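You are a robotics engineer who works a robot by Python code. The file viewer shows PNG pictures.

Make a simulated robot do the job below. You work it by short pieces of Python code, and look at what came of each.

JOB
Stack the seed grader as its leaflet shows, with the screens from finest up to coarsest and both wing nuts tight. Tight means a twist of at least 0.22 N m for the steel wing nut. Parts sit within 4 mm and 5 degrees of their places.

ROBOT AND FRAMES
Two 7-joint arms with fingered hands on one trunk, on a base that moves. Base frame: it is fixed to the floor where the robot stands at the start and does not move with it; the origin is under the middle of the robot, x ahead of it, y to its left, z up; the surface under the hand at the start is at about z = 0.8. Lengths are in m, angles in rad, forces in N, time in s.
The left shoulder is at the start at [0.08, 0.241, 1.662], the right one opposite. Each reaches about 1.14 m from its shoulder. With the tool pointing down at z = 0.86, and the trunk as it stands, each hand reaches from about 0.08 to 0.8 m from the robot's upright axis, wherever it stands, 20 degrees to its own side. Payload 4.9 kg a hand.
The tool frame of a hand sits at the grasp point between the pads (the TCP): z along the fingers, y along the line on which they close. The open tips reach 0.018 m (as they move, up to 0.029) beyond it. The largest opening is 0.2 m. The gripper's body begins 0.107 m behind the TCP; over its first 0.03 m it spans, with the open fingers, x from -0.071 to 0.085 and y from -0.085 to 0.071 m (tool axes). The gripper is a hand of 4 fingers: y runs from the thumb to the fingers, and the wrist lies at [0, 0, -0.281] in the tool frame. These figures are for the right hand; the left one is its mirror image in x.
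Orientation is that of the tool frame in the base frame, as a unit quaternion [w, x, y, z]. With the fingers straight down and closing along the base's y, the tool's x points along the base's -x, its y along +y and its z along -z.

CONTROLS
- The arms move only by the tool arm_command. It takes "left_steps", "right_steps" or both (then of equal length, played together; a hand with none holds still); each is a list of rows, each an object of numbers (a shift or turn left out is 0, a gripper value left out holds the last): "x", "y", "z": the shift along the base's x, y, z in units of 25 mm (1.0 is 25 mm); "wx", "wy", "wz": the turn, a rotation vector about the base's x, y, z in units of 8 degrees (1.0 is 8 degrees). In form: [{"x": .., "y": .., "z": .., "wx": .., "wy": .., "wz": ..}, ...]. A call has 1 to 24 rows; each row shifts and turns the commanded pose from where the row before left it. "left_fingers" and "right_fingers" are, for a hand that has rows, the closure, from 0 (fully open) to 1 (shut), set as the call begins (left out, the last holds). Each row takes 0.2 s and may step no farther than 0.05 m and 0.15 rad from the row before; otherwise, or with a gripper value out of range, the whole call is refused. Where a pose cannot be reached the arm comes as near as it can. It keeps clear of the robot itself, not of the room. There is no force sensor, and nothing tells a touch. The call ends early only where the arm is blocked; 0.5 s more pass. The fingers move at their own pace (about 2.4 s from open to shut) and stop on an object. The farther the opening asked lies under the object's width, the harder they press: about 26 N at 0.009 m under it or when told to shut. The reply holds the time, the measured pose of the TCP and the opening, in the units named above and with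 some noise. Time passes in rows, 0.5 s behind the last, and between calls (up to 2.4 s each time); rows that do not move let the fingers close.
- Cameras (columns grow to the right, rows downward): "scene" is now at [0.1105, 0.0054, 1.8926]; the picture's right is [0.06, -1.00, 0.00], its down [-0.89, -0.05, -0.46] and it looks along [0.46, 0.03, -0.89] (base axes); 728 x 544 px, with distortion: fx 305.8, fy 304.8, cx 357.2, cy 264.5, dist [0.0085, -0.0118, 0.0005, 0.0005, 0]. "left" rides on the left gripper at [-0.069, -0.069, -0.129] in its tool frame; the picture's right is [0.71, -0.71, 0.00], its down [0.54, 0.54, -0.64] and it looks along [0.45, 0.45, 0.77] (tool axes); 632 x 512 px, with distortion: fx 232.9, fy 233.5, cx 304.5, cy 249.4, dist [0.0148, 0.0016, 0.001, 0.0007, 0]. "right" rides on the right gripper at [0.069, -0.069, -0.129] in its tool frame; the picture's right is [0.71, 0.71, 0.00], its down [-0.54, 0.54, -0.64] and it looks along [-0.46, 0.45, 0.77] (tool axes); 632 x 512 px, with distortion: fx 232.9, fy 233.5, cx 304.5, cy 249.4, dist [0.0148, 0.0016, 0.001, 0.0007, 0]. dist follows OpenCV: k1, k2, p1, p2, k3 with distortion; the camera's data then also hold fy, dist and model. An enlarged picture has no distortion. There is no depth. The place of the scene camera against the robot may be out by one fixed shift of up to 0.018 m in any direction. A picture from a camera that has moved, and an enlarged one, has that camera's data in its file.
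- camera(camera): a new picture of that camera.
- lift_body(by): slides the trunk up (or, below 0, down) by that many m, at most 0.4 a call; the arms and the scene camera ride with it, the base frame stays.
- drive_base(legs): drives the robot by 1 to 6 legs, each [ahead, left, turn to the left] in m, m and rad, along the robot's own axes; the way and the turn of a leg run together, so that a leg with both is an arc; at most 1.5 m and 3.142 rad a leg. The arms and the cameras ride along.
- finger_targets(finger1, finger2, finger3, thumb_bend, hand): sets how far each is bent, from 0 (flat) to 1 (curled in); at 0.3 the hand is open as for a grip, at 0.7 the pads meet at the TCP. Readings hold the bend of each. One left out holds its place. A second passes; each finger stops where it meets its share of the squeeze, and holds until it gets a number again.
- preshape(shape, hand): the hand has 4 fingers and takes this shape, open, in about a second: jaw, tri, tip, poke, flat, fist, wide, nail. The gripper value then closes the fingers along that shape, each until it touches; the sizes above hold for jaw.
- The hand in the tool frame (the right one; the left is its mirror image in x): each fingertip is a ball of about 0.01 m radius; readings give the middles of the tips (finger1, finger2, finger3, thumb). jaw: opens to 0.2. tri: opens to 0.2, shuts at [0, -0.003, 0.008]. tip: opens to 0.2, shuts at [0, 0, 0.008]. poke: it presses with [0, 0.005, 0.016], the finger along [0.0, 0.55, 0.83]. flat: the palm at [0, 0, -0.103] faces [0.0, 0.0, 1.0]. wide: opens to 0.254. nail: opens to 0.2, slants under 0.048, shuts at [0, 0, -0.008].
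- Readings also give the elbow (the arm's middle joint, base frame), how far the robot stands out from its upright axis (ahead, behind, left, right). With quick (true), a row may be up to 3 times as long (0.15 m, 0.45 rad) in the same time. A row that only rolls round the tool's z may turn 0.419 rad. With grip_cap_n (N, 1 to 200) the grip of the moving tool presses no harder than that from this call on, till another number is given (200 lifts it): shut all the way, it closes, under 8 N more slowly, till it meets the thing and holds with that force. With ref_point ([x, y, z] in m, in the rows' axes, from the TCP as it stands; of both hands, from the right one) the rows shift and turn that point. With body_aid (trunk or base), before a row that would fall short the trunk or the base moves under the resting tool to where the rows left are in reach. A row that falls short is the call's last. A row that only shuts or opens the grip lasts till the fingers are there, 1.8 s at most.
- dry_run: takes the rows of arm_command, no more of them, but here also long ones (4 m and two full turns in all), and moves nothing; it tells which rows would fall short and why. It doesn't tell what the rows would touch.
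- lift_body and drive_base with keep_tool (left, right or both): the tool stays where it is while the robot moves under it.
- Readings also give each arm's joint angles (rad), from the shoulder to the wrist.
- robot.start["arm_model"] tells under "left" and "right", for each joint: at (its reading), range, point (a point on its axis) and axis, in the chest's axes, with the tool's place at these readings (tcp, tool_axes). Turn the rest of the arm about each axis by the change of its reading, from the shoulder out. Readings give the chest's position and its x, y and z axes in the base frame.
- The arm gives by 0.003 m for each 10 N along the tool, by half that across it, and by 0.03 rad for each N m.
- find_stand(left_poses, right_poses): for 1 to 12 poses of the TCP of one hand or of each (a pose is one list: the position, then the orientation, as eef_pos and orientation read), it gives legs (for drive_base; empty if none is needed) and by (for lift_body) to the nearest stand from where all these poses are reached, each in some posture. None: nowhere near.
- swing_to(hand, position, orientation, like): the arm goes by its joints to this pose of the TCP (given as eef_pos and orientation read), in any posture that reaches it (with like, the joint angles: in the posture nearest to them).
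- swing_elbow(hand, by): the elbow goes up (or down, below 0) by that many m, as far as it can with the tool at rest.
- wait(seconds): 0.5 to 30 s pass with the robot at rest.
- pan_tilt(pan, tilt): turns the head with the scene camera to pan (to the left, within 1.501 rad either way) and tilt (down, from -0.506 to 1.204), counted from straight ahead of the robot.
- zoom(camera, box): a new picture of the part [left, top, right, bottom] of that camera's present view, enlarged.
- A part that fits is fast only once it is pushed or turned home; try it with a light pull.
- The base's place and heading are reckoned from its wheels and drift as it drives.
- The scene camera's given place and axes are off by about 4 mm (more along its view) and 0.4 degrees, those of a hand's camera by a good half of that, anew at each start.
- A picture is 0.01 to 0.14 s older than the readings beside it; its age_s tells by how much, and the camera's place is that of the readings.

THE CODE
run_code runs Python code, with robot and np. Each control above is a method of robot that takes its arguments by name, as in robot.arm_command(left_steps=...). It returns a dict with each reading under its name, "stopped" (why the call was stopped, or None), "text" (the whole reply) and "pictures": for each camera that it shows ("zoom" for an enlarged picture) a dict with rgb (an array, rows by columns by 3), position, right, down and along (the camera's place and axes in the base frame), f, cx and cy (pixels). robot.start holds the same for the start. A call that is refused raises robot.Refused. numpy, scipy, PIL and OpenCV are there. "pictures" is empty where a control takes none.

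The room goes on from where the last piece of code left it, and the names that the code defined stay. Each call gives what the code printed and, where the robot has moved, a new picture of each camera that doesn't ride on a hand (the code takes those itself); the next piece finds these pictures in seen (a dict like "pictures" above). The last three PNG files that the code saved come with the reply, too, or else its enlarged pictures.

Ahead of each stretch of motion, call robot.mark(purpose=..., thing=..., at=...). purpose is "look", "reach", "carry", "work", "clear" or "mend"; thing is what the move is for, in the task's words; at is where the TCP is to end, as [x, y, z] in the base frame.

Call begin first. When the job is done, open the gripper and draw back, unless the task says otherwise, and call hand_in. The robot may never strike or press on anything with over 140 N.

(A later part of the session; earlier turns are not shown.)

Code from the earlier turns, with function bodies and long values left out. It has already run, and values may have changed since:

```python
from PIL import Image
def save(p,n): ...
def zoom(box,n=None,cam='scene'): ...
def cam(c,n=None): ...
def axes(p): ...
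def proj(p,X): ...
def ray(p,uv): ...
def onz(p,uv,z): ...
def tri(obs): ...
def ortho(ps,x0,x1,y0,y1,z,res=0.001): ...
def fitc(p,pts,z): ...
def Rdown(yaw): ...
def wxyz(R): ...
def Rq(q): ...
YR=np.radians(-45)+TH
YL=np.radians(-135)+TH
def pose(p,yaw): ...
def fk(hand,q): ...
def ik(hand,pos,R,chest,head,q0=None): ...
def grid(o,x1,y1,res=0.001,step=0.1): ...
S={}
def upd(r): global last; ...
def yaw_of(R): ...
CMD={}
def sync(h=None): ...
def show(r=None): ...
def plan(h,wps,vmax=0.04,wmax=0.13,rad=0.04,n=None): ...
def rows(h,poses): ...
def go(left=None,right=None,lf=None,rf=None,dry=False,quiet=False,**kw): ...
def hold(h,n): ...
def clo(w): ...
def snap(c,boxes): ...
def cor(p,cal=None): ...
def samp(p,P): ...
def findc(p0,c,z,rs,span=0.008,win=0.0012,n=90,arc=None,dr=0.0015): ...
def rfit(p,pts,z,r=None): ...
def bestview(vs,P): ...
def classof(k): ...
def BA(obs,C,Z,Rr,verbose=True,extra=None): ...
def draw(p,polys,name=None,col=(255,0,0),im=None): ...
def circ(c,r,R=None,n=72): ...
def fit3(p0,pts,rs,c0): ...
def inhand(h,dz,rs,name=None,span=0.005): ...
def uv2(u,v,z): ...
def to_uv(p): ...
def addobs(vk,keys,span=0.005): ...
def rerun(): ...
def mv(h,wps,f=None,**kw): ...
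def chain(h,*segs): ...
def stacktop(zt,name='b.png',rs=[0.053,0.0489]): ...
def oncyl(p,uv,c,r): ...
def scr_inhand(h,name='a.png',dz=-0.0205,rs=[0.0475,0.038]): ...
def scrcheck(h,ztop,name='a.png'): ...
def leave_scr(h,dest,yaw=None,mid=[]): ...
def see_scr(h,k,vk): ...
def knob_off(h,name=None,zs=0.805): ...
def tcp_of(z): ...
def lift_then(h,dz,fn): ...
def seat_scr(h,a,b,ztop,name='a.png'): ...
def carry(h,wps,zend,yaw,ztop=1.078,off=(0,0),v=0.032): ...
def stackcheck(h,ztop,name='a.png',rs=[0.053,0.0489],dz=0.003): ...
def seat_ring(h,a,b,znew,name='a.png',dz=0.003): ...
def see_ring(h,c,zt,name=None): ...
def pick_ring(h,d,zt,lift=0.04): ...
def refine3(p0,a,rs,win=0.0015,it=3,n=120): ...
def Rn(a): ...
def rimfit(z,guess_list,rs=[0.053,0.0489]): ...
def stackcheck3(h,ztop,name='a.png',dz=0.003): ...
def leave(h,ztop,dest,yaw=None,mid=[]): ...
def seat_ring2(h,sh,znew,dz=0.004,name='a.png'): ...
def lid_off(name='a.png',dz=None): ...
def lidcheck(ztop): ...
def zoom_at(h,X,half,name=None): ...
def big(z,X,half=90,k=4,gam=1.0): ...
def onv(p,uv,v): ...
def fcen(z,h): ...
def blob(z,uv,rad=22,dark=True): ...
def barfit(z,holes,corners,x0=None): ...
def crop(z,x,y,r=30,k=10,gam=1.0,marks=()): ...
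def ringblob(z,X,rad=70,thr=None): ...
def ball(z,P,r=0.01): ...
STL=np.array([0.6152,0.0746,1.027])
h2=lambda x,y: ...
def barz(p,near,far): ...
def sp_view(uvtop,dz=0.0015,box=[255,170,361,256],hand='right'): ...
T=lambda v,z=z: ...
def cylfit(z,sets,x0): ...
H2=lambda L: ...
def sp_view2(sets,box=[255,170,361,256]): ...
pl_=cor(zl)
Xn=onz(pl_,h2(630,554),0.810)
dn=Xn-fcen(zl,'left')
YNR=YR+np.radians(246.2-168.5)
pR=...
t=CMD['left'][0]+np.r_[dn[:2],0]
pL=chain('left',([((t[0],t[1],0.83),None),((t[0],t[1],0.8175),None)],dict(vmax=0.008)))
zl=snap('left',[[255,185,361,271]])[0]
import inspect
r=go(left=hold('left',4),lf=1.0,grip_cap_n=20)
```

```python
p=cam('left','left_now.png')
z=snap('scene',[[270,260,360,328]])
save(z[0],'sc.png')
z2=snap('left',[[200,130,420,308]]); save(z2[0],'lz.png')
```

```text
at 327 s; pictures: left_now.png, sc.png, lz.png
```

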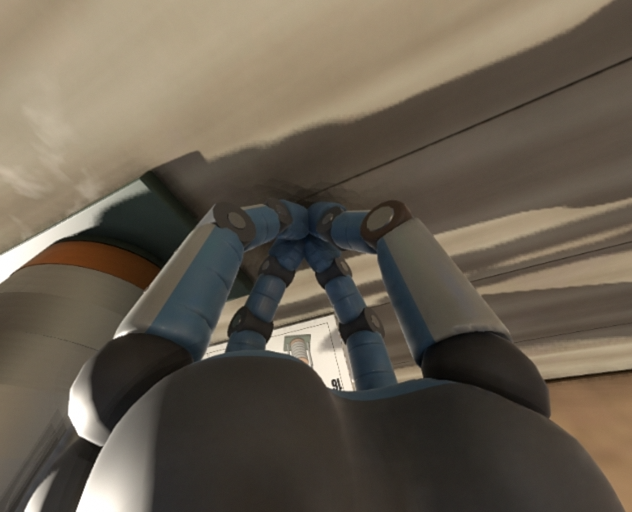

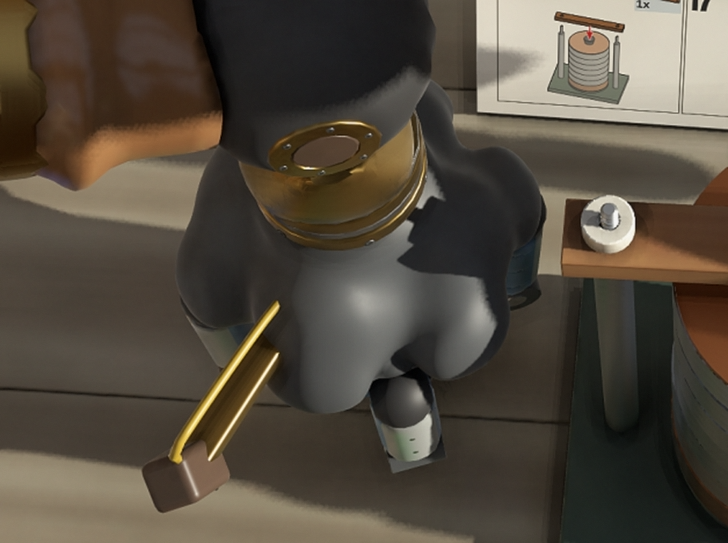

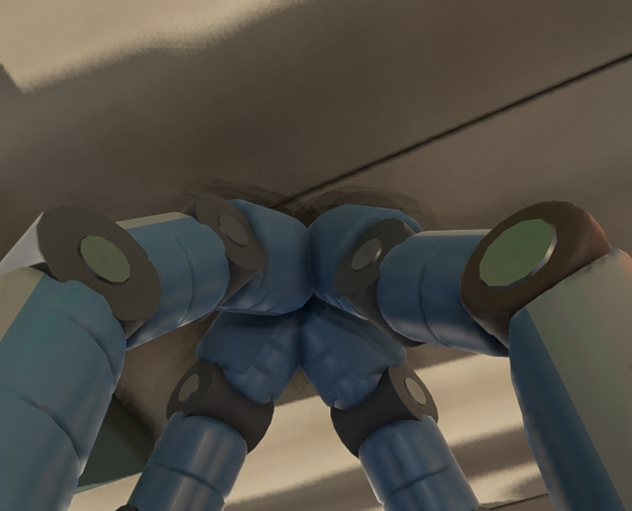

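```python
robot.mark(purpose="mend",thing="left wing nut",at=[0.6524,0.1637,0.819])
r=go(left=hold('left',3),lf=clo(0.034))
print(S['left']['tips'])
z=snap('left',[[255,185,361,271]])
```

```text
t 329.0 stopped None chest [0.2006, 0.1035, 1.5427]
left [0.653  0.1638 0.8189] yaw -171.5 tilt [0.004 0.002] w 0.0351 err [-1.1 -2.1  1.4] q [1.019, 0.901, -2.251, 1.892, 0.679, -1.295, 0.028] el [0.575, 0.5485, 1.2443]
right [ 0.5576 -0.2754  0.963 ] yaw 21.2 tilt [-0.006 -0.001] w 0.1991 err [1.5 1.  3. ] q [1.103, 1.48, -2.347, 2.206, 0.972, -1.04, -0.833] el [0.3735, -0.5656, 1.4734]
[[-0.0275  0.0007  0.0083]
 [-0.0007  0.0273  0.0078]
 [ 0.028  -0.0003  0.0074]
 [-0.0001 -0.0284  0.0086]]
at 329 s; pictures: scene, 551_zoom.png
```

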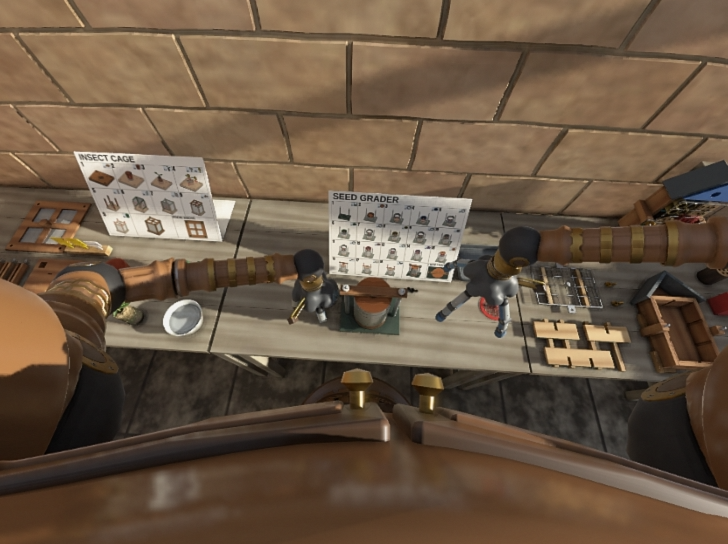

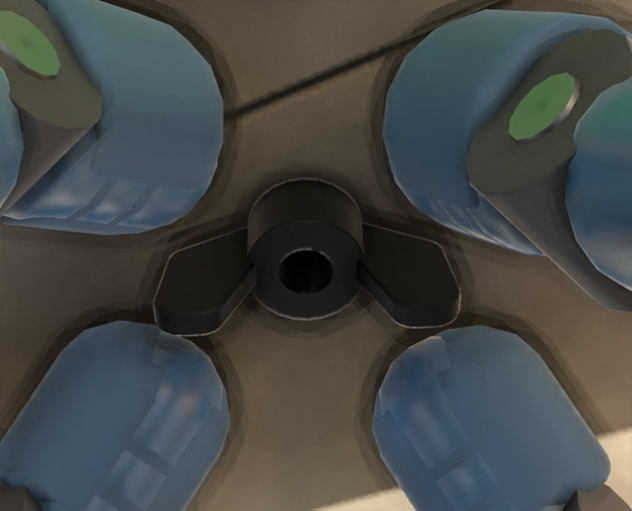

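```python
zz=z[0]; pc=cor(zz)
print(tcp_of(zz), fcen(zz,'left'), S['left']['p'], zz['f'])
for zt in (0.812,0.810,0.808,0.806,0.804,0.802,0.800):
    X=onz(pc,[[306,271]],zt); print(zt,X,np.round((X-fcen(zz,'left'))*1000,1), 'dia', np.linalg.norm(onz(pc,[[248,262]],zt)-onz(pc,[[364,262]],zt)))
T=tcp_of(zz)+S['left']['R'].apply(S['left']['tips'])
print(T)
im=Image.fromarray(zz['rgb']).resize((1264,1022),Image.LANCZOS)
from PIL import ImageDraw
d=ImageDraw.Draw(im)
for t in T:
    c=proj(pc,t)*2; dist=(t-pc['position'])@pc['along']; rr=2*pc['f']*0.01/dist
    d.ellipse([c[0]-rr,c[1]-rr,c[0]+rr,c[1]+rr],outline=(255,0,0)); d.ellipse([c[0]-2,c[1]-2,c[0]+2,c[1]+2],outline=(255,0,0))
im.save('ov.png')
```

```text
[0.6515 0.1643 0.8207] [0.652  0.1626 0.8207] [0.653  0.1638 0.8189] 1387.6
0.812 [0.6507 0.1643 0.812 ] [-1.3  1.8 -8.7] dia 0.014303395140393978
0.81 [0.6519 0.1635 0.81  ] [ -0.1   1.  -10.7] dia 0.014507502266670967
0.808 [0.653  0.1627 0.808 ] [  1.1   0.1 -12.7] dia 0.01471160939294789
0.806 [0.6542 0.1619 0.806 ] [  2.2  -0.7 -14.7] dia 0.014915716519224857
0.804 [0.6554 0.161  0.804 ] [  3.4  -1.5 -16.7] dia 0.015119823645501868
0.802 [0.6566 0.1602 0.802 ] [  4.6  -2.3 -18.7] dia 0.01532393077177879
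0.8 [0.6577 0.1594 0.8   ] [  5.8  -3.2 -20.7] dia 0.01552803789805569
[[0.6244 0.1596 0.8123]
 [0.6548 0.1372 0.8129]
 [0.6792 0.1688 0.8134]
 [0.6472 0.1924 0.8122]]
at 329 s; pictures: ov.png
```

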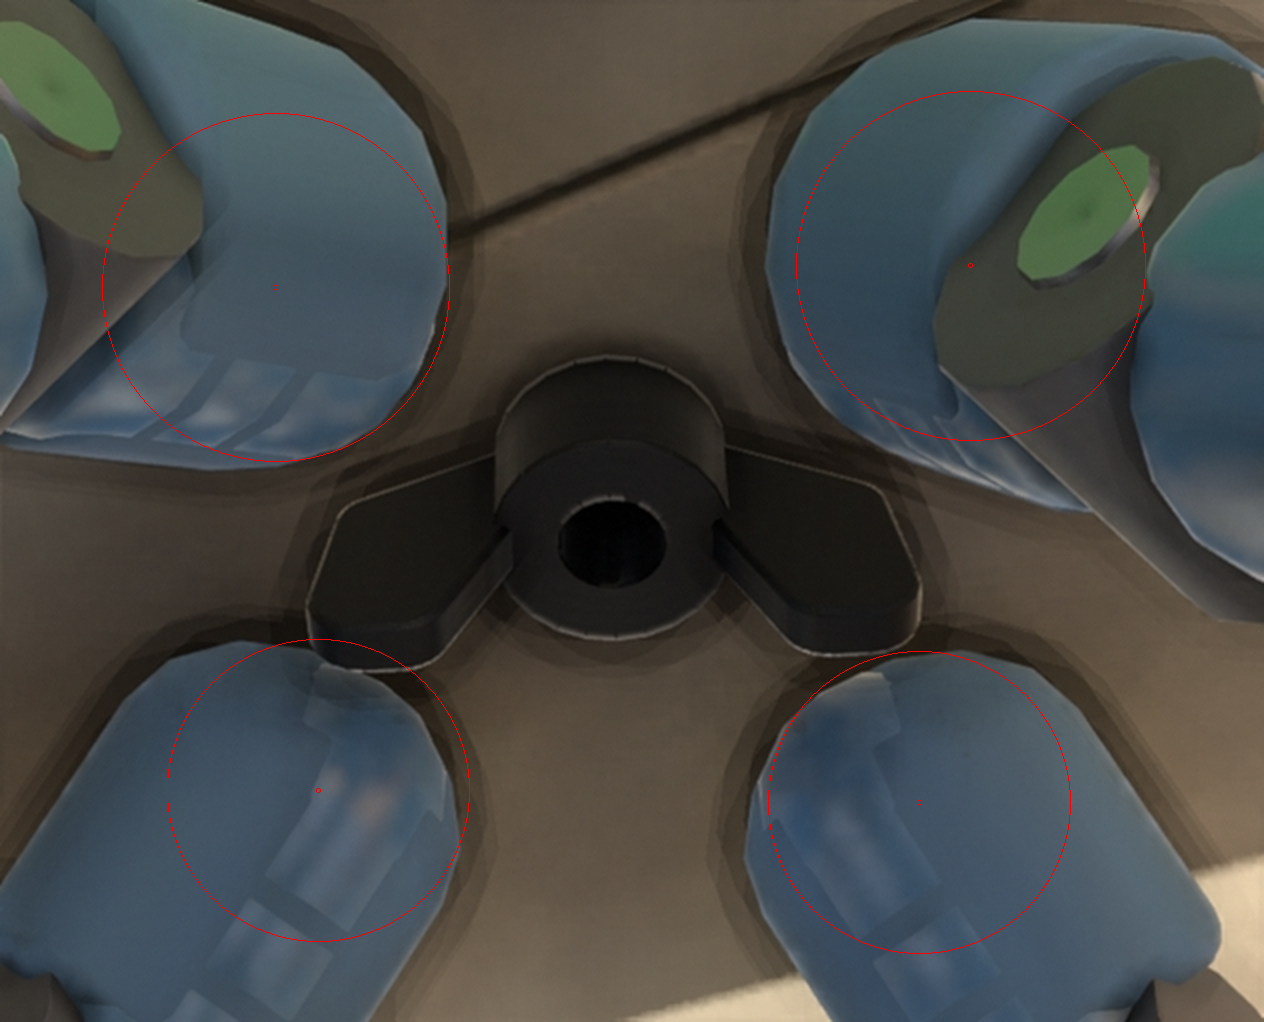

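```python
robot.mark(purpose="mend",thing="left wing nut",at=[0.6524,0.1637,0.8155])
p=CMD['left'][0].copy(); p[2]-=0.004
r=mv('left',[(p,None)],n=2)
print(S['left']['tips'])
z=snap('left',[[255,185,361,271]]); print(tcp_of(z[0]))
```

```text
t 329.9 stopped None chest [0.2008, 0.1025, 1.5437]
left [0.653  0.1636 0.8186] yaw -171.5 tilt [0.006 0.002] w 0.0348 err [-1.1 -2.3  5.1] q [1.019, 0.901, -2.251, 1.888, 0.679, -1.293, 0.026] el [0.575, 0.5485, 1.2443]
right [ 0.5573 -0.2754  0.9628] yaw 21.2 tilt [-0.006 -0.001] w 0.1991 err [1.2 1.  2.8] q [1.101, 1.48, -2.347, 2.204, 0.972, -1.04, -0.834] el [0.3723, -0.5684, 1.4734]
[[-0.0275  0.0007  0.0083]
 [-0.0001  0.0271  0.0078]
 [ 0.0266  0.      0.0083]
 [-0.0001 -0.0272  0.0084]]
[0.6515 0.1641 0.8203]
at 330 s; pictures: scene, 554_zoom.png
```

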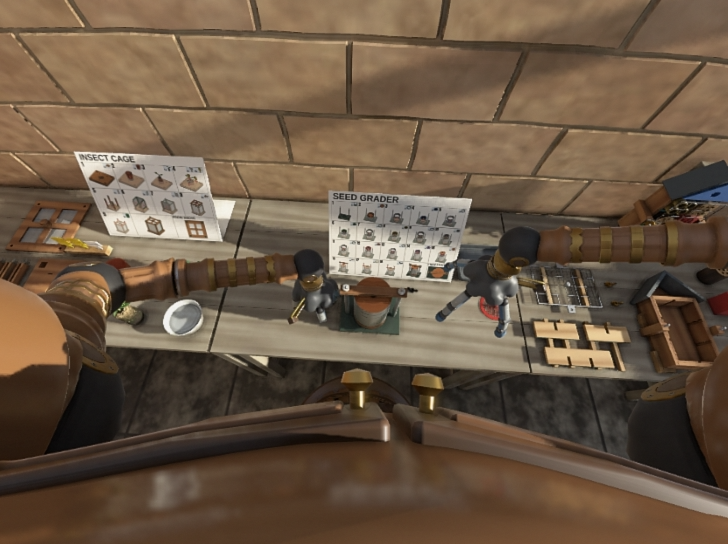

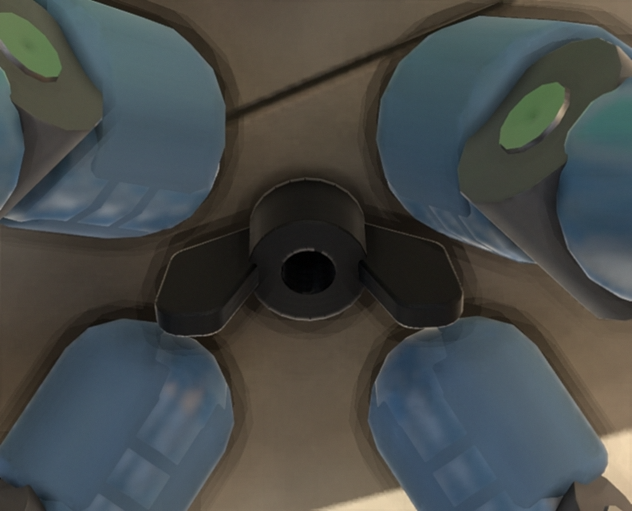

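```python
robot.mark(purpose="mend",thing="left wing nut",at=[0.6524,0.1637,0.818])
p=CMD['left'][0].copy(); p[2]+=0.002
r=mv('left',[(p,None)],n=2,extra=3,f=clo(0.010),grip_cap_n=5)
print(S['left']['tips'],r['left_bend'])
z=snap('left',[[255,185,361,271]]); print(tcp_of(z[0]))
```

```text
t 331.0 stopped None chest [0.2005, 0.1026, 1.5437]
left [0.6517 0.1647 0.819 ] yaw -171.5 tilt [0.006 0.004] w 0.0144 err [-2.4 -1.2  3.5] q [1.019, 0.901, -2.251, 1.888, 0.679, -1.295, 0.028] el [0.575, 0.5485, 1.2443]
right [ 0.5576 -0.2753  0.9631] yaw 21.2 tilt [-0.006 -0.001] w 0.1991 err [1.5 1.1 3.1] q [1.103, 1.48, -2.347, 2.206, 0.972, -1.04, -0.833] el [0.37, -0.5675, 1.4727]
[[-0.0158 -0.0007  0.0068]
 [-0.0002  0.0139  0.0064]
 [ 0.0143  0.      0.007 ]
 [ 0.0007 -0.0153  0.0065]] [0.68, 0.68, 0.68, 0.67]
[0.6505 0.165  0.8208]
at 331 s; pictures: scene, 557_zoom.png
```

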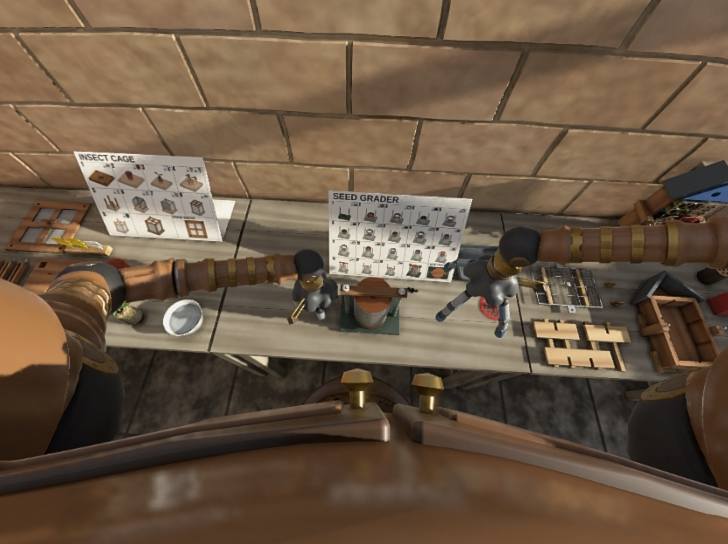

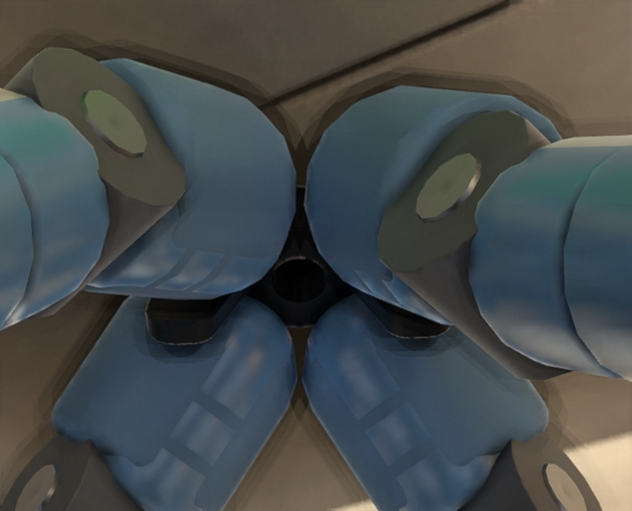

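```python
robot.mark(purpose="carry",thing="left wing nut",at=[0.6524,0.1637,0.84])
p=CMD['left'][0].copy(); p[2]+=0.022
r=mv('left',[(p,None)],vmax=0.007)
print(S['left']['tips'],r['left_bend'])
z=snap('left',[[255,185,361,271]]); print(tcp_of(z[0]))
```

```text
t 333.0 stopped None chest [0.2019, 0.1012, 1.5431]
left [0.6523 0.1656 0.838 ] yaw -171.5 tilt [0.004 0.004] w 0.0144 err [-1.8 -0.3  0.5] q [1.028, 0.92, -2.239, 1.936, 0.693, -1.325, 0.037] el [0.5759, 0.5536, 1.2523]
right [ 0.5577 -0.2752  0.963 ] yaw 21.2 tilt [-0.006 -0.001] w 0.1991 err [1.6 1.2 3. ] q [1.103, 1.48, -2.347, 2.206, 0.972, -1.04, -0.833] el [0.37, -0.5675, 1.4727]
[[-0.0158 -0.0007  0.0068]
 [-0.0002  0.0139  0.0064]
 [ 0.0143  0.      0.007 ]
 [ 0.0006 -0.015   0.009 ]] [0.68, 0.69, 0.68, 0.67]
[0.6519 0.1656 0.838 ]
at 333 s; pictures: scene, 560_zoom.png
```

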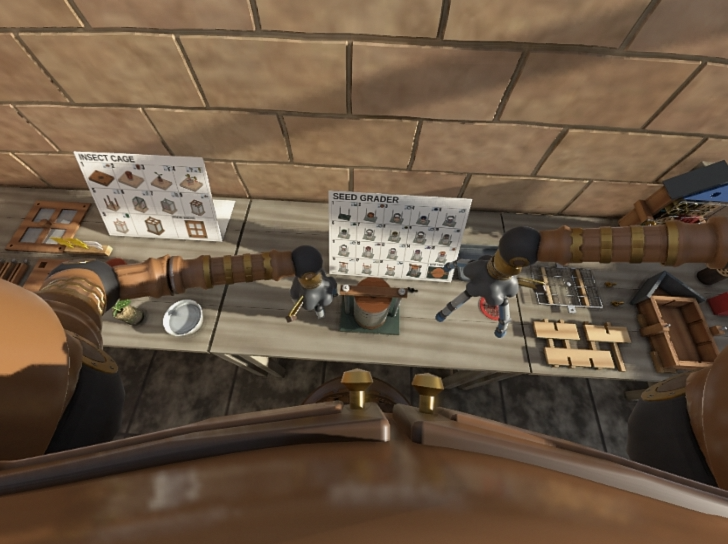

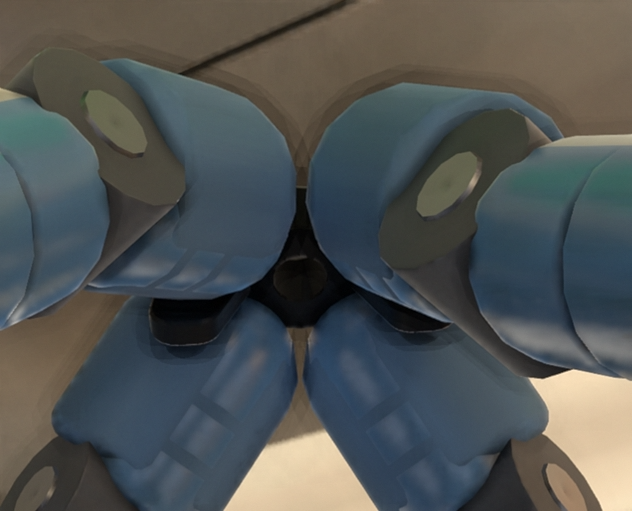

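```python
zz=z[0]; pc=cor(zz); t=tcp_of(zz)
X=onz(pc,[[299,278]],t[2]-0.0093); print('hole',X, (X-t)*1000, (X-fcen(zz,'left'))*1000, 'tool', S['left']['R'].inv().apply(X-t)*1000)
NOFF_L=S['left']['R'].inv().apply(X-t)
u0,v0=to_uv(CMD['left'][0])[:2]; print(u0,v0,STL)
tgt=np.r_[STL[:2],1.085]
P=chain('left',([(uv2(u0,0.328,0.875),None),(uv2(u0,0.328,0.97),None),(uv2(0.595,0.30,1.07),np.radians(-158)),(tgt+[0,0,0.003],YL),(tgt,YL)],dict(vmax=0.024)))
print(len(P))
go(left=P,dry=True)
```

```text
hole [0.6518 0.164  0.8287] [-0.118 -1.559 -9.3  ] [-0.6135  0.217  -9.2942] tool [-0.3867  1.5589  9.2927]
0.6079356278410467 0.29294365666474304 [0.6152 0.0746 1.027 ]
17
17 every row is in reach
left fingertips at the last pose, as now bent (base frame): [[0.6, 0.066, 1.078], [0.622, 0.062, 1.078], [0.626, 0.083, 1.079], [0.605, 0.087, 1.078]]
at 333 s; pictures: scene
```

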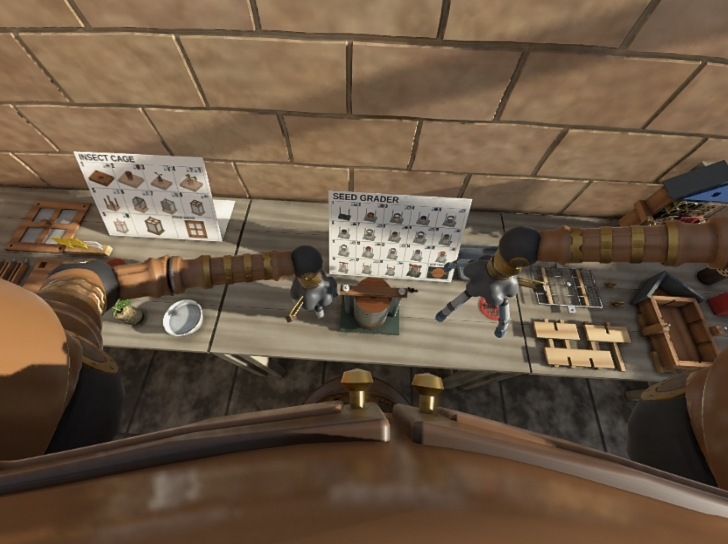

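```python
robot.mark(purpose="carry",thing="left wing nut",at=tgt.tolist())
r=go(left=P[:3])
print(S['left']['tips'],r['left_bend'])
z=snap('left',[[255,185,361,271]])
```

```text
t 334.1 stopped None chest [0.2018, 0.1016, 1.543]
left [0.6592 0.1996 0.8824] yaw -171.5 tilt [0.006 0.002] w 0.0145 err [-1.9 -0.6  0.2] q [1.1, 1.009, -2.229, 2.047, 0.747, -1.354, 0.017] el [0.5747, 0.5909, 1.2848]
right [ 0.5577 -0.275   0.963 ] yaw 21.2 tilt [-0.006 -0.001] w 0.1991 err [1.6 1.4 3. ] q [1.103, 1.48, -2.347, 2.206, 0.972, -1.04, -0.833] el [0.37, -0.5675, 1.4727]
[[-0.0158 -0.0007  0.0068]
 [-0.0002  0.0139  0.0064]
 [ 0.0143  0.      0.007 ]
 [-0.0001 -0.0154  0.007 ]] [0.68, 0.68, 0.68, 0.67]
at 334 s; pictures: scene, 565_zoom.png
```

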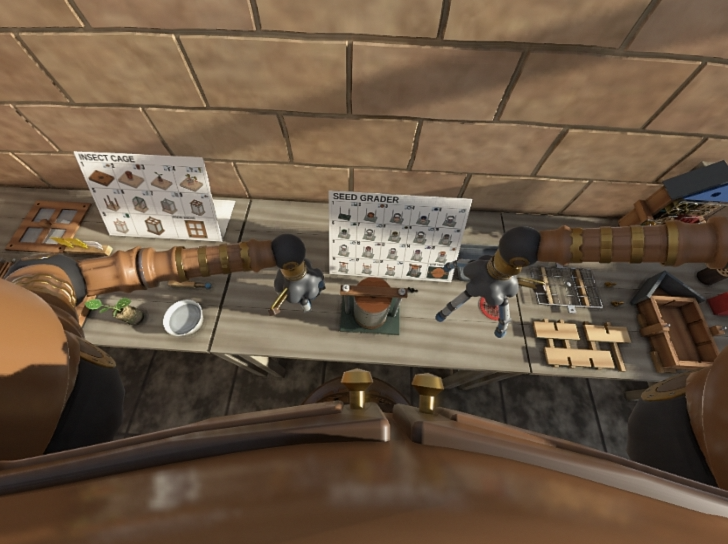

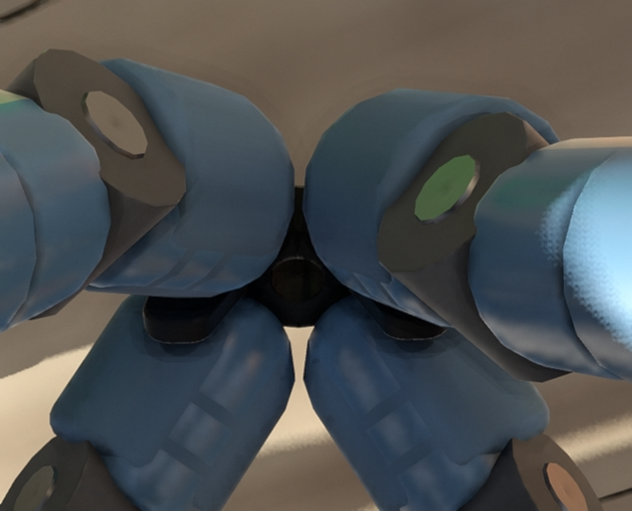

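```python
r=go(left=P[3:])
print(S['left']['tips'],r['left_bend'])
z=snap('left',[[255,150,361,236],[255,185,361,271]]); zA=z[0]
print(proj(cor(zA),STL))
```

```text
t 337.3 stopped None chest [0.2016, 0.1007, 1.5423]
left [0.6138 0.075  1.0842] yaw -146.2 tilt [-0.001  0.004] w 0.0145 err [-1.4  0.4 -0.8] q [0.703, 1.112, -1.845, 2.323, 1.054, -1.702, 0.869] el [0.6893, 0.4801, 1.3353]
right [ 0.5576 -0.2754  0.9628] yaw 21.2 tilt [-0.006 -0.001] w 0.1991 err [1.5 1.  2.8] q [1.103, 1.48, -2.347, 2.208, 0.97, -1.042, -0.831] el [0.37, -0.5675, 1.4727]
[[-0.0158 -0.0007  0.0068]
 [-0.0002  0.0139  0.0064]
 [ 0.0143  0.      0.007 ]
 [-0.0001 -0.0154  0.007 ]] [0.68, 0.68, 0.68, 0.67]
[309.5676 300.5851]
at 337 s; pictures: scene, 568_zoom.png, 569_zoom.png
```

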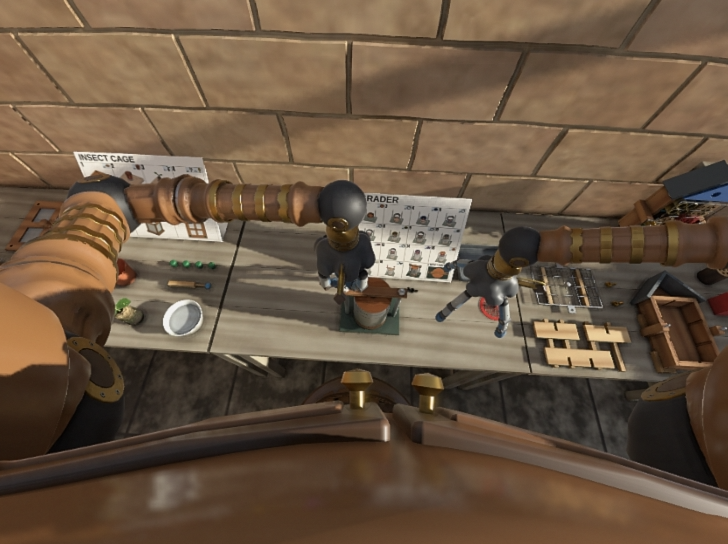

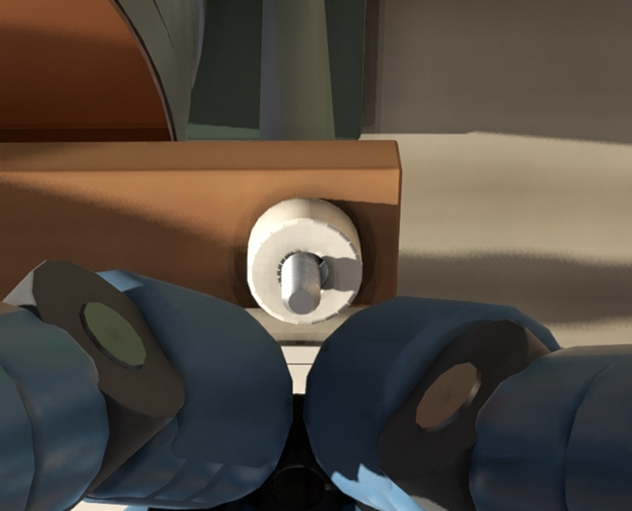

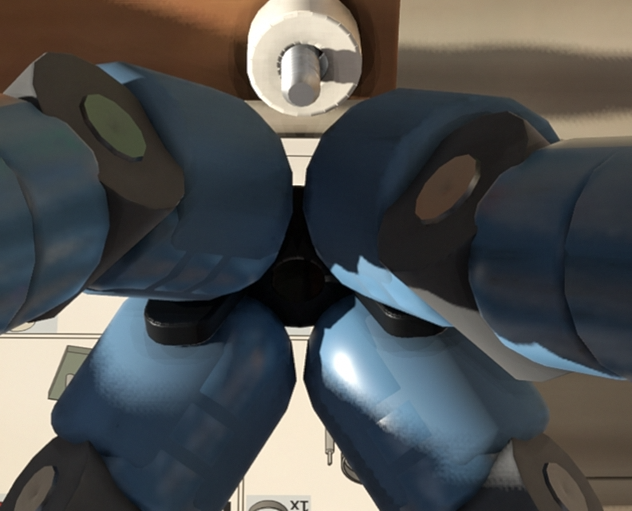

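```python
def rel_stud(zs,pix_stud,zn,pix_hole,zst=1.027,dh=0.0093):
    # stud top and nut hole, both from the same stand-still
    t=tcp_of(zs); st=onz(cor(zs),[pix_stud],zst); t2=tcp_of(zn); ho=onz(cor(zn),[pix_hole],t2[2]-dh)-t2+t
    return st,ho,(st-ho)*1000
print(rel_stud(zA,(301,302),z[1],(298,279)), tcp_of(zA))
robot.mark(purpose="carry",thing="left wing nut",at=[STL[0],STL[1],1.069])
Y0=YL+np.radians(100)
Pn=plan('left',[(np.r_[STL[:2],1.069],Y0)],wmax=0.14)
go(left=Pn,dry=True)
```

```text
(array([0.6152, 0.0733, 1.027 ]), array([0.6149, 0.0724, 1.0748]), array([  0.3015,   0.9114, -47.799 ])) [0.6142 0.0739 1.0841]
14 every row is in reach
left fingertips at the last pose, as now bent (base frame): [[0.625, 0.063, 1.063], [0.624, 0.085, 1.063], [0.603, 0.085, 1.063], [0.603, 0.064, 1.063]]
at 337 s; pictures: scene
```

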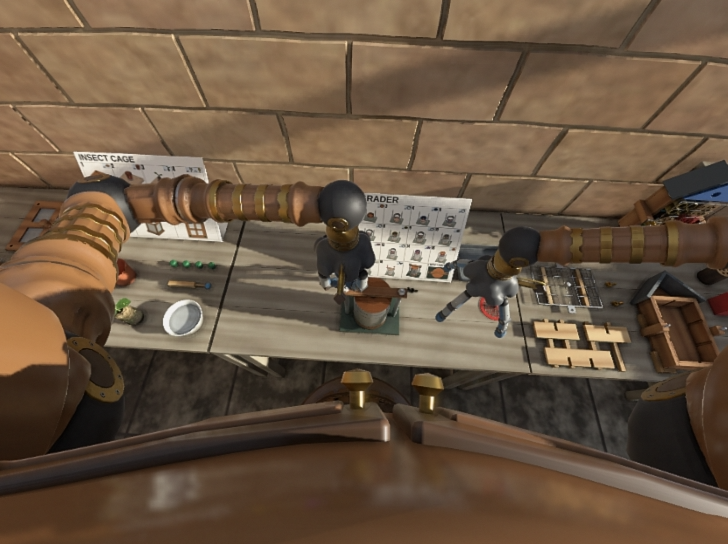

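```python
c=np.r_[STL[:2]+[0.0003,0.0009],1.069]
r=mv('left',[(c,Y0)],wmax=0.14)
print(S['left']['tips'],r['left_bend'])
z=snap('left',[[255,185,361,271]]); zB=z[0]
print(proj(cor(zB),STL),tcp_of(zB))
Image.fromarray(zB['rgb']).resize((1264,1022),Image.LANCZOS).save('b2.png')
```

```text
t 340.6 stopped None chest [0.2014, 0.1008, 1.5425]
left [0.6133 0.0759 1.0695] yaw -46.3 tilt [-0.003  0.003] w 0.014 err [-2.2  0.4  0.5] q [0.757, 0.979, -1.831, 2.307, 0.965, -1.792, 2.524] el [0.6542, 0.4814, 1.2844]
right [ 0.5576 -0.2756  0.9628] yaw 21.2 tilt [-0.006 -0.001] w 0.1991 err [1.5 0.8 2.8] q [1.103, 1.48, -2.347, 2.206, 0.97, -1.04, -0.833] el [0.37, -0.5675, 1.4727]
[[-0.0151 -0.0001  0.0078]
 [-0.0002  0.0139  0.0064]
 [ 0.0155 -0.0005  0.0077]
 [-0.0001 -0.0154  0.007 ]] [0.68, 0.68, 0.68, 0.67]
[288.9579 122.4191] [0.6128 0.0762 1.0704]
at 341 s; pictures: scene, b2.png
```

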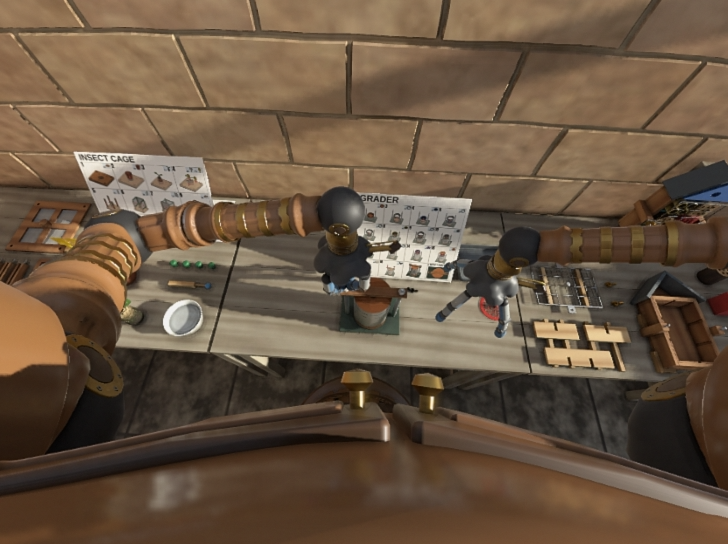

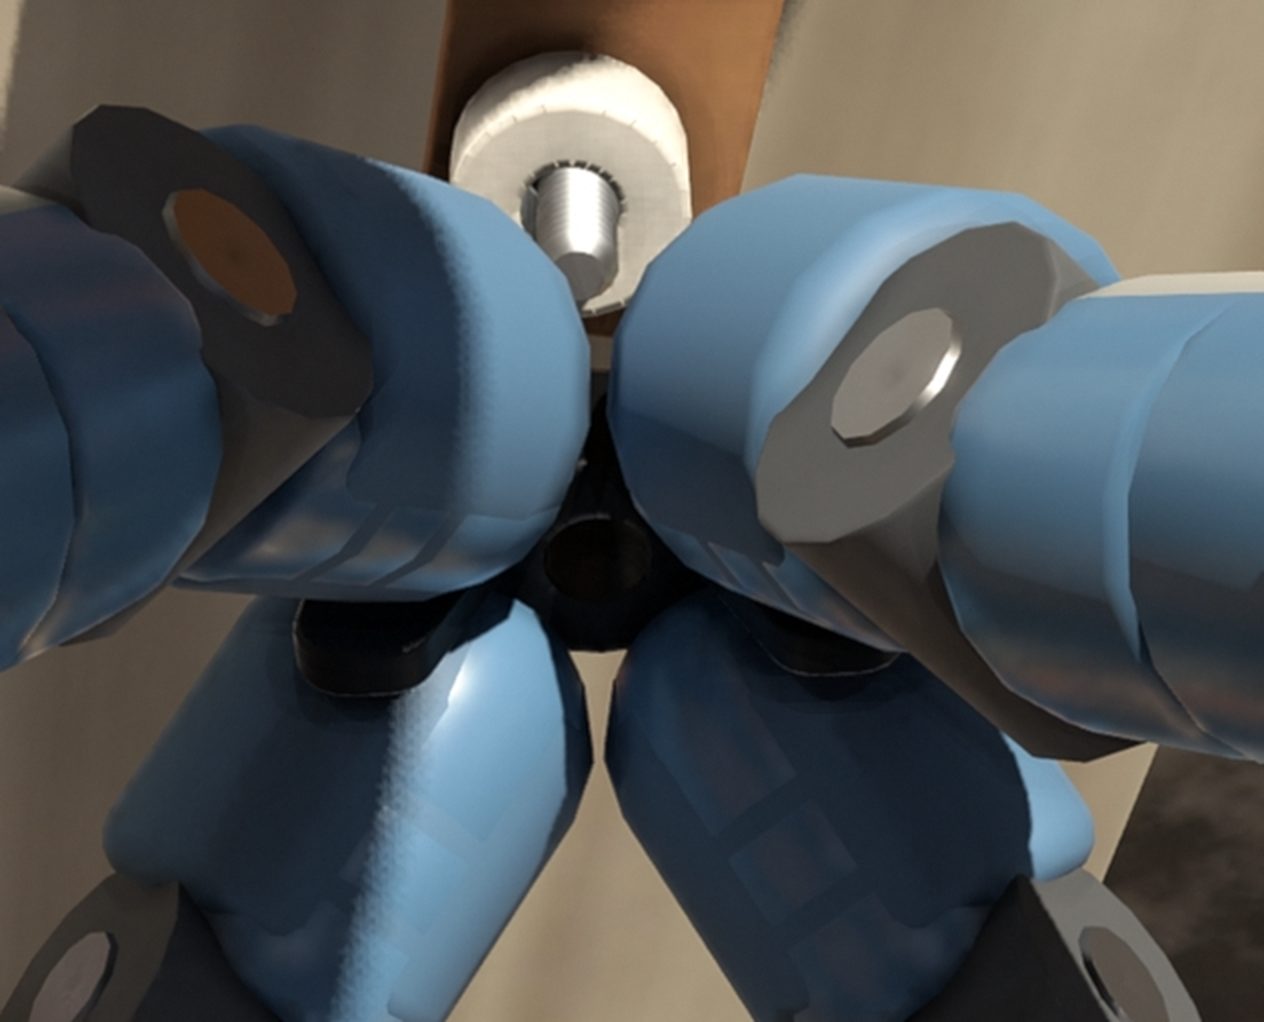

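```python
for dh in (0.008,0.0093,0.0105):
    print(dh,rel_stud(zB,h2(581,276),zB,h2(599,558),dh=dh))
pc=cor(zB); print(pc['right'],pc['down'])
# scale checks: spacer top ring, hub
t=tcp_of(zB)
st=onz(pc,[h2(581,276)],1.027)
ho=onz(pc,[h2(599,558)],t[2]-0.0093)
im=draw(zB,[circ(st,0.002),circ(st-[0,0,0.0095],0.003),circ(st-[0,0,0.0095],0.009),circ(ho,0.0034),circ(ho,0.0074),circ(ho-[0,0,0.009],0.0074),np.array([ho,ho-[0,0,0.04]])])
Image.fromarray(im).resize((1264,1022),Image.LANCZOS).save('b2.png')
```

```text
0.008 (array([0.6151, 0.0771, 1.027 ]), array([0.6141, 0.0762, 1.0624]), array([  0.9813,   0.8706, -35.4217]))
0.0093 (array([0.6151, 0.0771, 1.027 ]), array([0.6141, 0.0772, 1.0611]), array([  0.974 ,  -0.0813, -34.1217]))
0.0105 (array([0.6151, 0.0771, 1.027 ]), array([0.6141, 0.0781, 1.0599]), array([  0.9672,  -0.96  , -32.9217]))
[-0.9997  0.0223  0.0071] [0.0216 0.7604 0.6491]
at 341 s; pictures: b2.png
```

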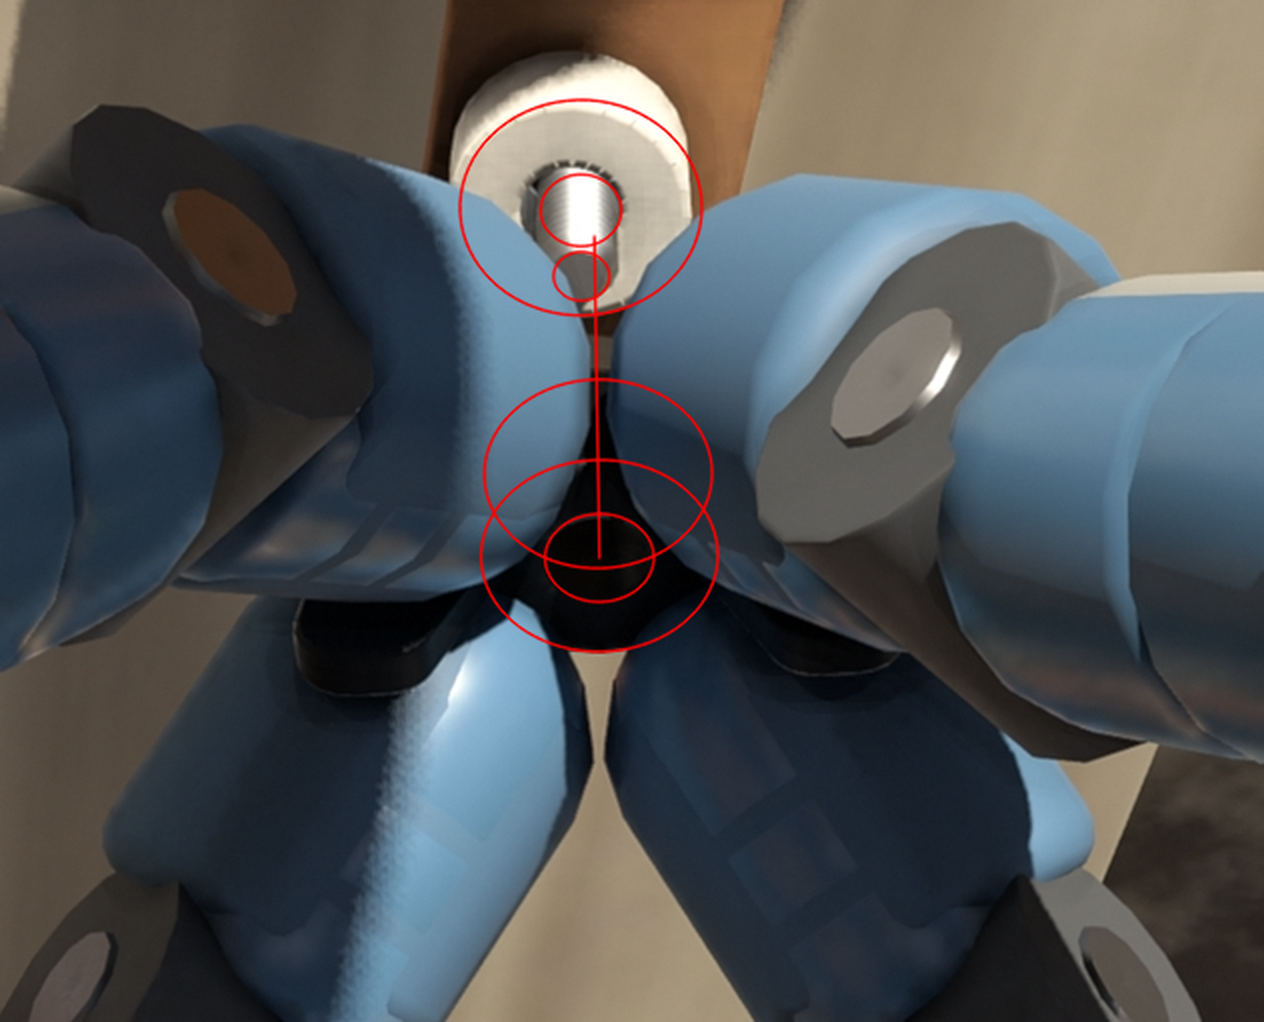

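```python
c=CMD['left'][0]+[0.0011,0,0]
robot.mark(purpose="carry",thing="left wing nut",at=[c[0],c[1],1.043])
r=mv('left',[(np.r_[c[:2],1.052],None),(np.r_[c[:2],1.043],None)],vmax=0.006)
print(S['left']['tips'],r['left_bend'])
z=snap('left',[[255,185,361,271]]); zC=z[0]; print(tcp_of(zC))
Image.fromarray(zC['rgb']).resize((1264,1022),Image.LANCZOS).save('b2.png')
zs=snap('scene',[[320,262,380,307]]); save(zs[0],'sc.png')
```

```text
t 342.3 stopped None chest [0.2013, 0.1008, 1.5425]
left [0.6156 0.0753 1.0435] yaw -46.3 tilt [-0.003  0.003] w 0.0139 err [-1.  -0.2  0.5] q [0.775, 0.96, -1.88, 2.271, 0.918, -1.752, 2.496] el [0.6485, 0.4837, 1.2743]
right [ 0.5576 -0.2756  0.9628] yaw 21.2 tilt [-0.006 -0.001] w 0.1991 err [1.5 0.8 2.8] q [1.103, 1.48, -2.347, 2.206, 0.97, -1.04, -0.833] el [0.37, -0.5675, 1.4727]
[[-0.0151 -0.0001  0.0078]
 [-0.0002  0.0139  0.0064]
 [ 0.0155 -0.0005  0.0077]
 [-0.0001 -0.0154  0.007 ]] [0.68, 0.68, 0.68, 0.67]
[0.6142 0.0737 1.044 ]
at 342 s; pictures: scene, b2.png, sc.png
```

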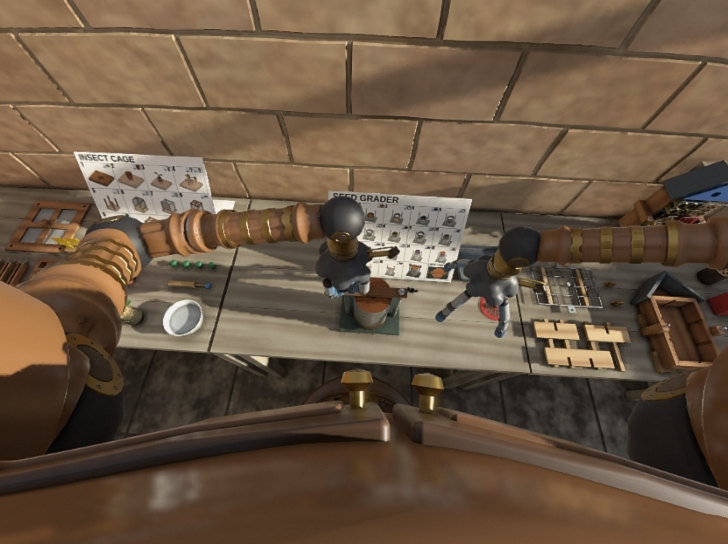

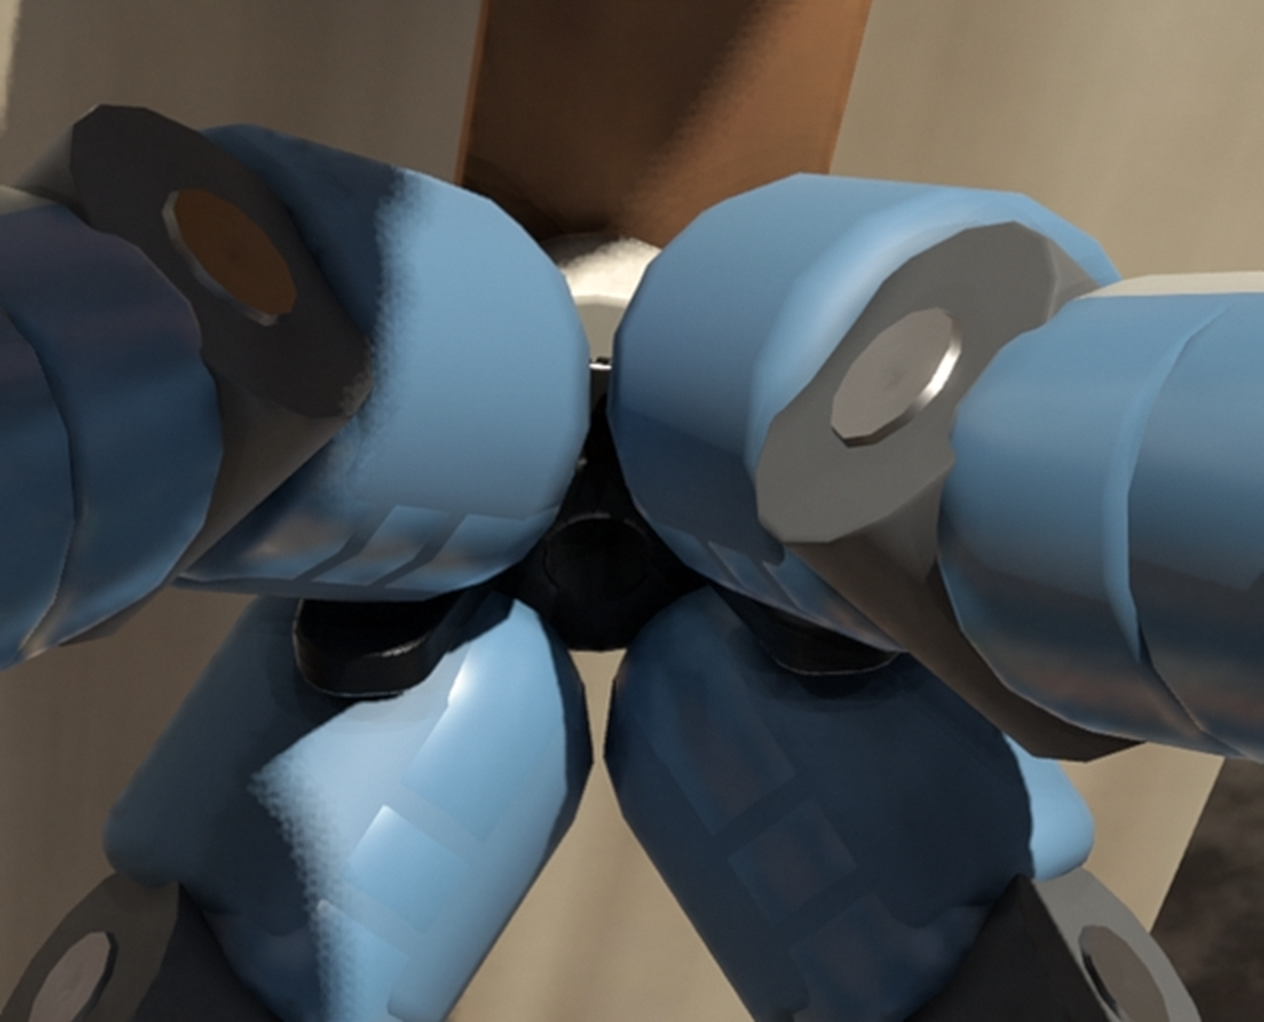

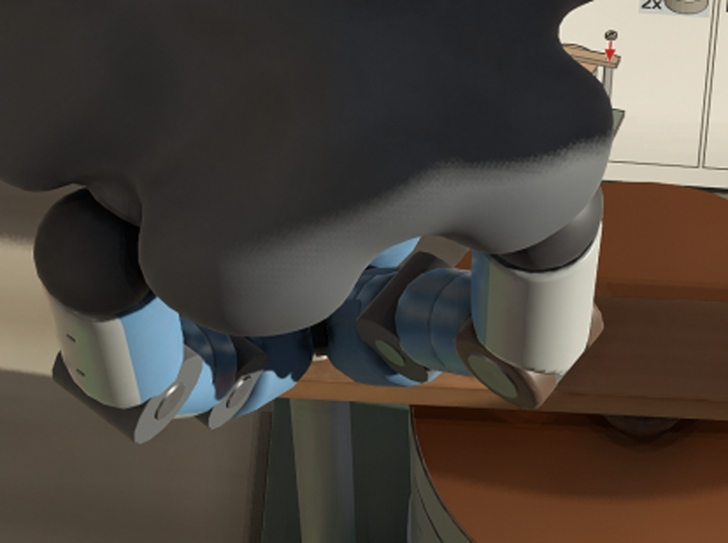

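```python
def edge_y(z,pix,zz): return onz(cor(z),[h2(*pix)],zz)
# near edges of spacer bottom / top and stud foot, before and now
for nm,zq,a,b,c_ in (('B',zB,(575,52),(575,108),(577,168)),('C',zC,(598,232),(598,297),(600,364))):
    t=tcp_of(zq)
    print(nm,t,[np.round((edge_y(zq,p_,z_)-t)[:2]*1000,1) for p_,z_ in((a,1.0095),(b,1.0175),(c_,1.0175))], 'hole',np.round((edge_y(zq,(599,558),t[2]-0.0093)-t)[:2]*1000,1),'nut foot',np.round((edge_y(zq,(600,371),t[2]-0.0183)-t)[:2]*1000,1))
```

```text
B [0.6128 0.0762 1.0704] [array([ 2.4, -7.9]), array([ 2.5, -7.5]), array([ 2.4, -2.6])] hole [1.3 1. ] nut foot [ 1. -7.]
C [0.6142 0.0737 1.044 ] [array([ 1. , -7.7]), array([ 1.1, -7.5]), array([ 1. , -2.4])] hole [1.3 1. ] nut foot [ 1. -7.]
at 342 s; pictures: none, as the robot has not moved
```

```python
CL=CMD['left'][0][:2].copy()
robot.mark(purpose="work",thing="left wing nut",at=[CL[0],CL[1],1.0405])
y0=yaw_of(CMD['left'][1]); print(np.degrees(y0))
def roll_poses(h,y0,dy,z0,z1,c,step=0.40,c1=None):
    n=int(np.ceil(abs(dy)/step)); c1=c if c1 is None else c1
    return [(np.r_[np.array(c)+(np.array(c1)-np.array(c))*(i+1)/n,z0+(z1-z0)*(i+1)/n],Rdown(y0+dy*(i+1)/n)) for i in range(n)]
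P=[(np.r_[CL,1.042],Rdown(y0)),(np.r_[CL,1.041],Rdown(y0))]+roll_poses('left',y0,np.radians(-100),1.041,1.041,CL,step=0.25)
r=go(left=P)
print(S['left']['tips'],r['left_bend'])
z=snap('left',[[255,185,361,271]]); zD=z[0]; print(tcp_of(zD))
Image.fromarray(zD['rgb']).resize((1264,1022),Image.LANCZOS).save('b2.png')
```

```text
-46.499262948275586
t 344.5 stopped None chest [0.2013, 0.1014, 1.5417]
left [0.6141 0.074  1.0417] yaw -146.4 tilt [0.002 0.009] w 0.014 err [-2.5 -1.5  0.7] q [0.606, 1.335, -2.039, 2.274, 1.079, -1.393, 0.988] el [0.7344, 0.4604, 1.4201]
right [ 0.5576 -0.2756  0.9627] yaw 21.2 tilt [-0.006 -0.001] w 0.1991 err [1.5 0.8 2.7] q [1.103, 1.482, -2.346, 2.21, 0.972, -1.042, -0.831] el [0.37, -0.5675, 1.4727]
[[-0.0151 -0.0001  0.0078]
 [-0.0006  0.0144  0.0074]
 [ 0.0147  0.0003  0.0069]
 [-0.0001 -0.0154  0.007 ]] [0.68, 0.68, 0.69, 0.67]
[0.6138 0.0752 1.0427]
at 344 s; pictures: scene, b2.png
```

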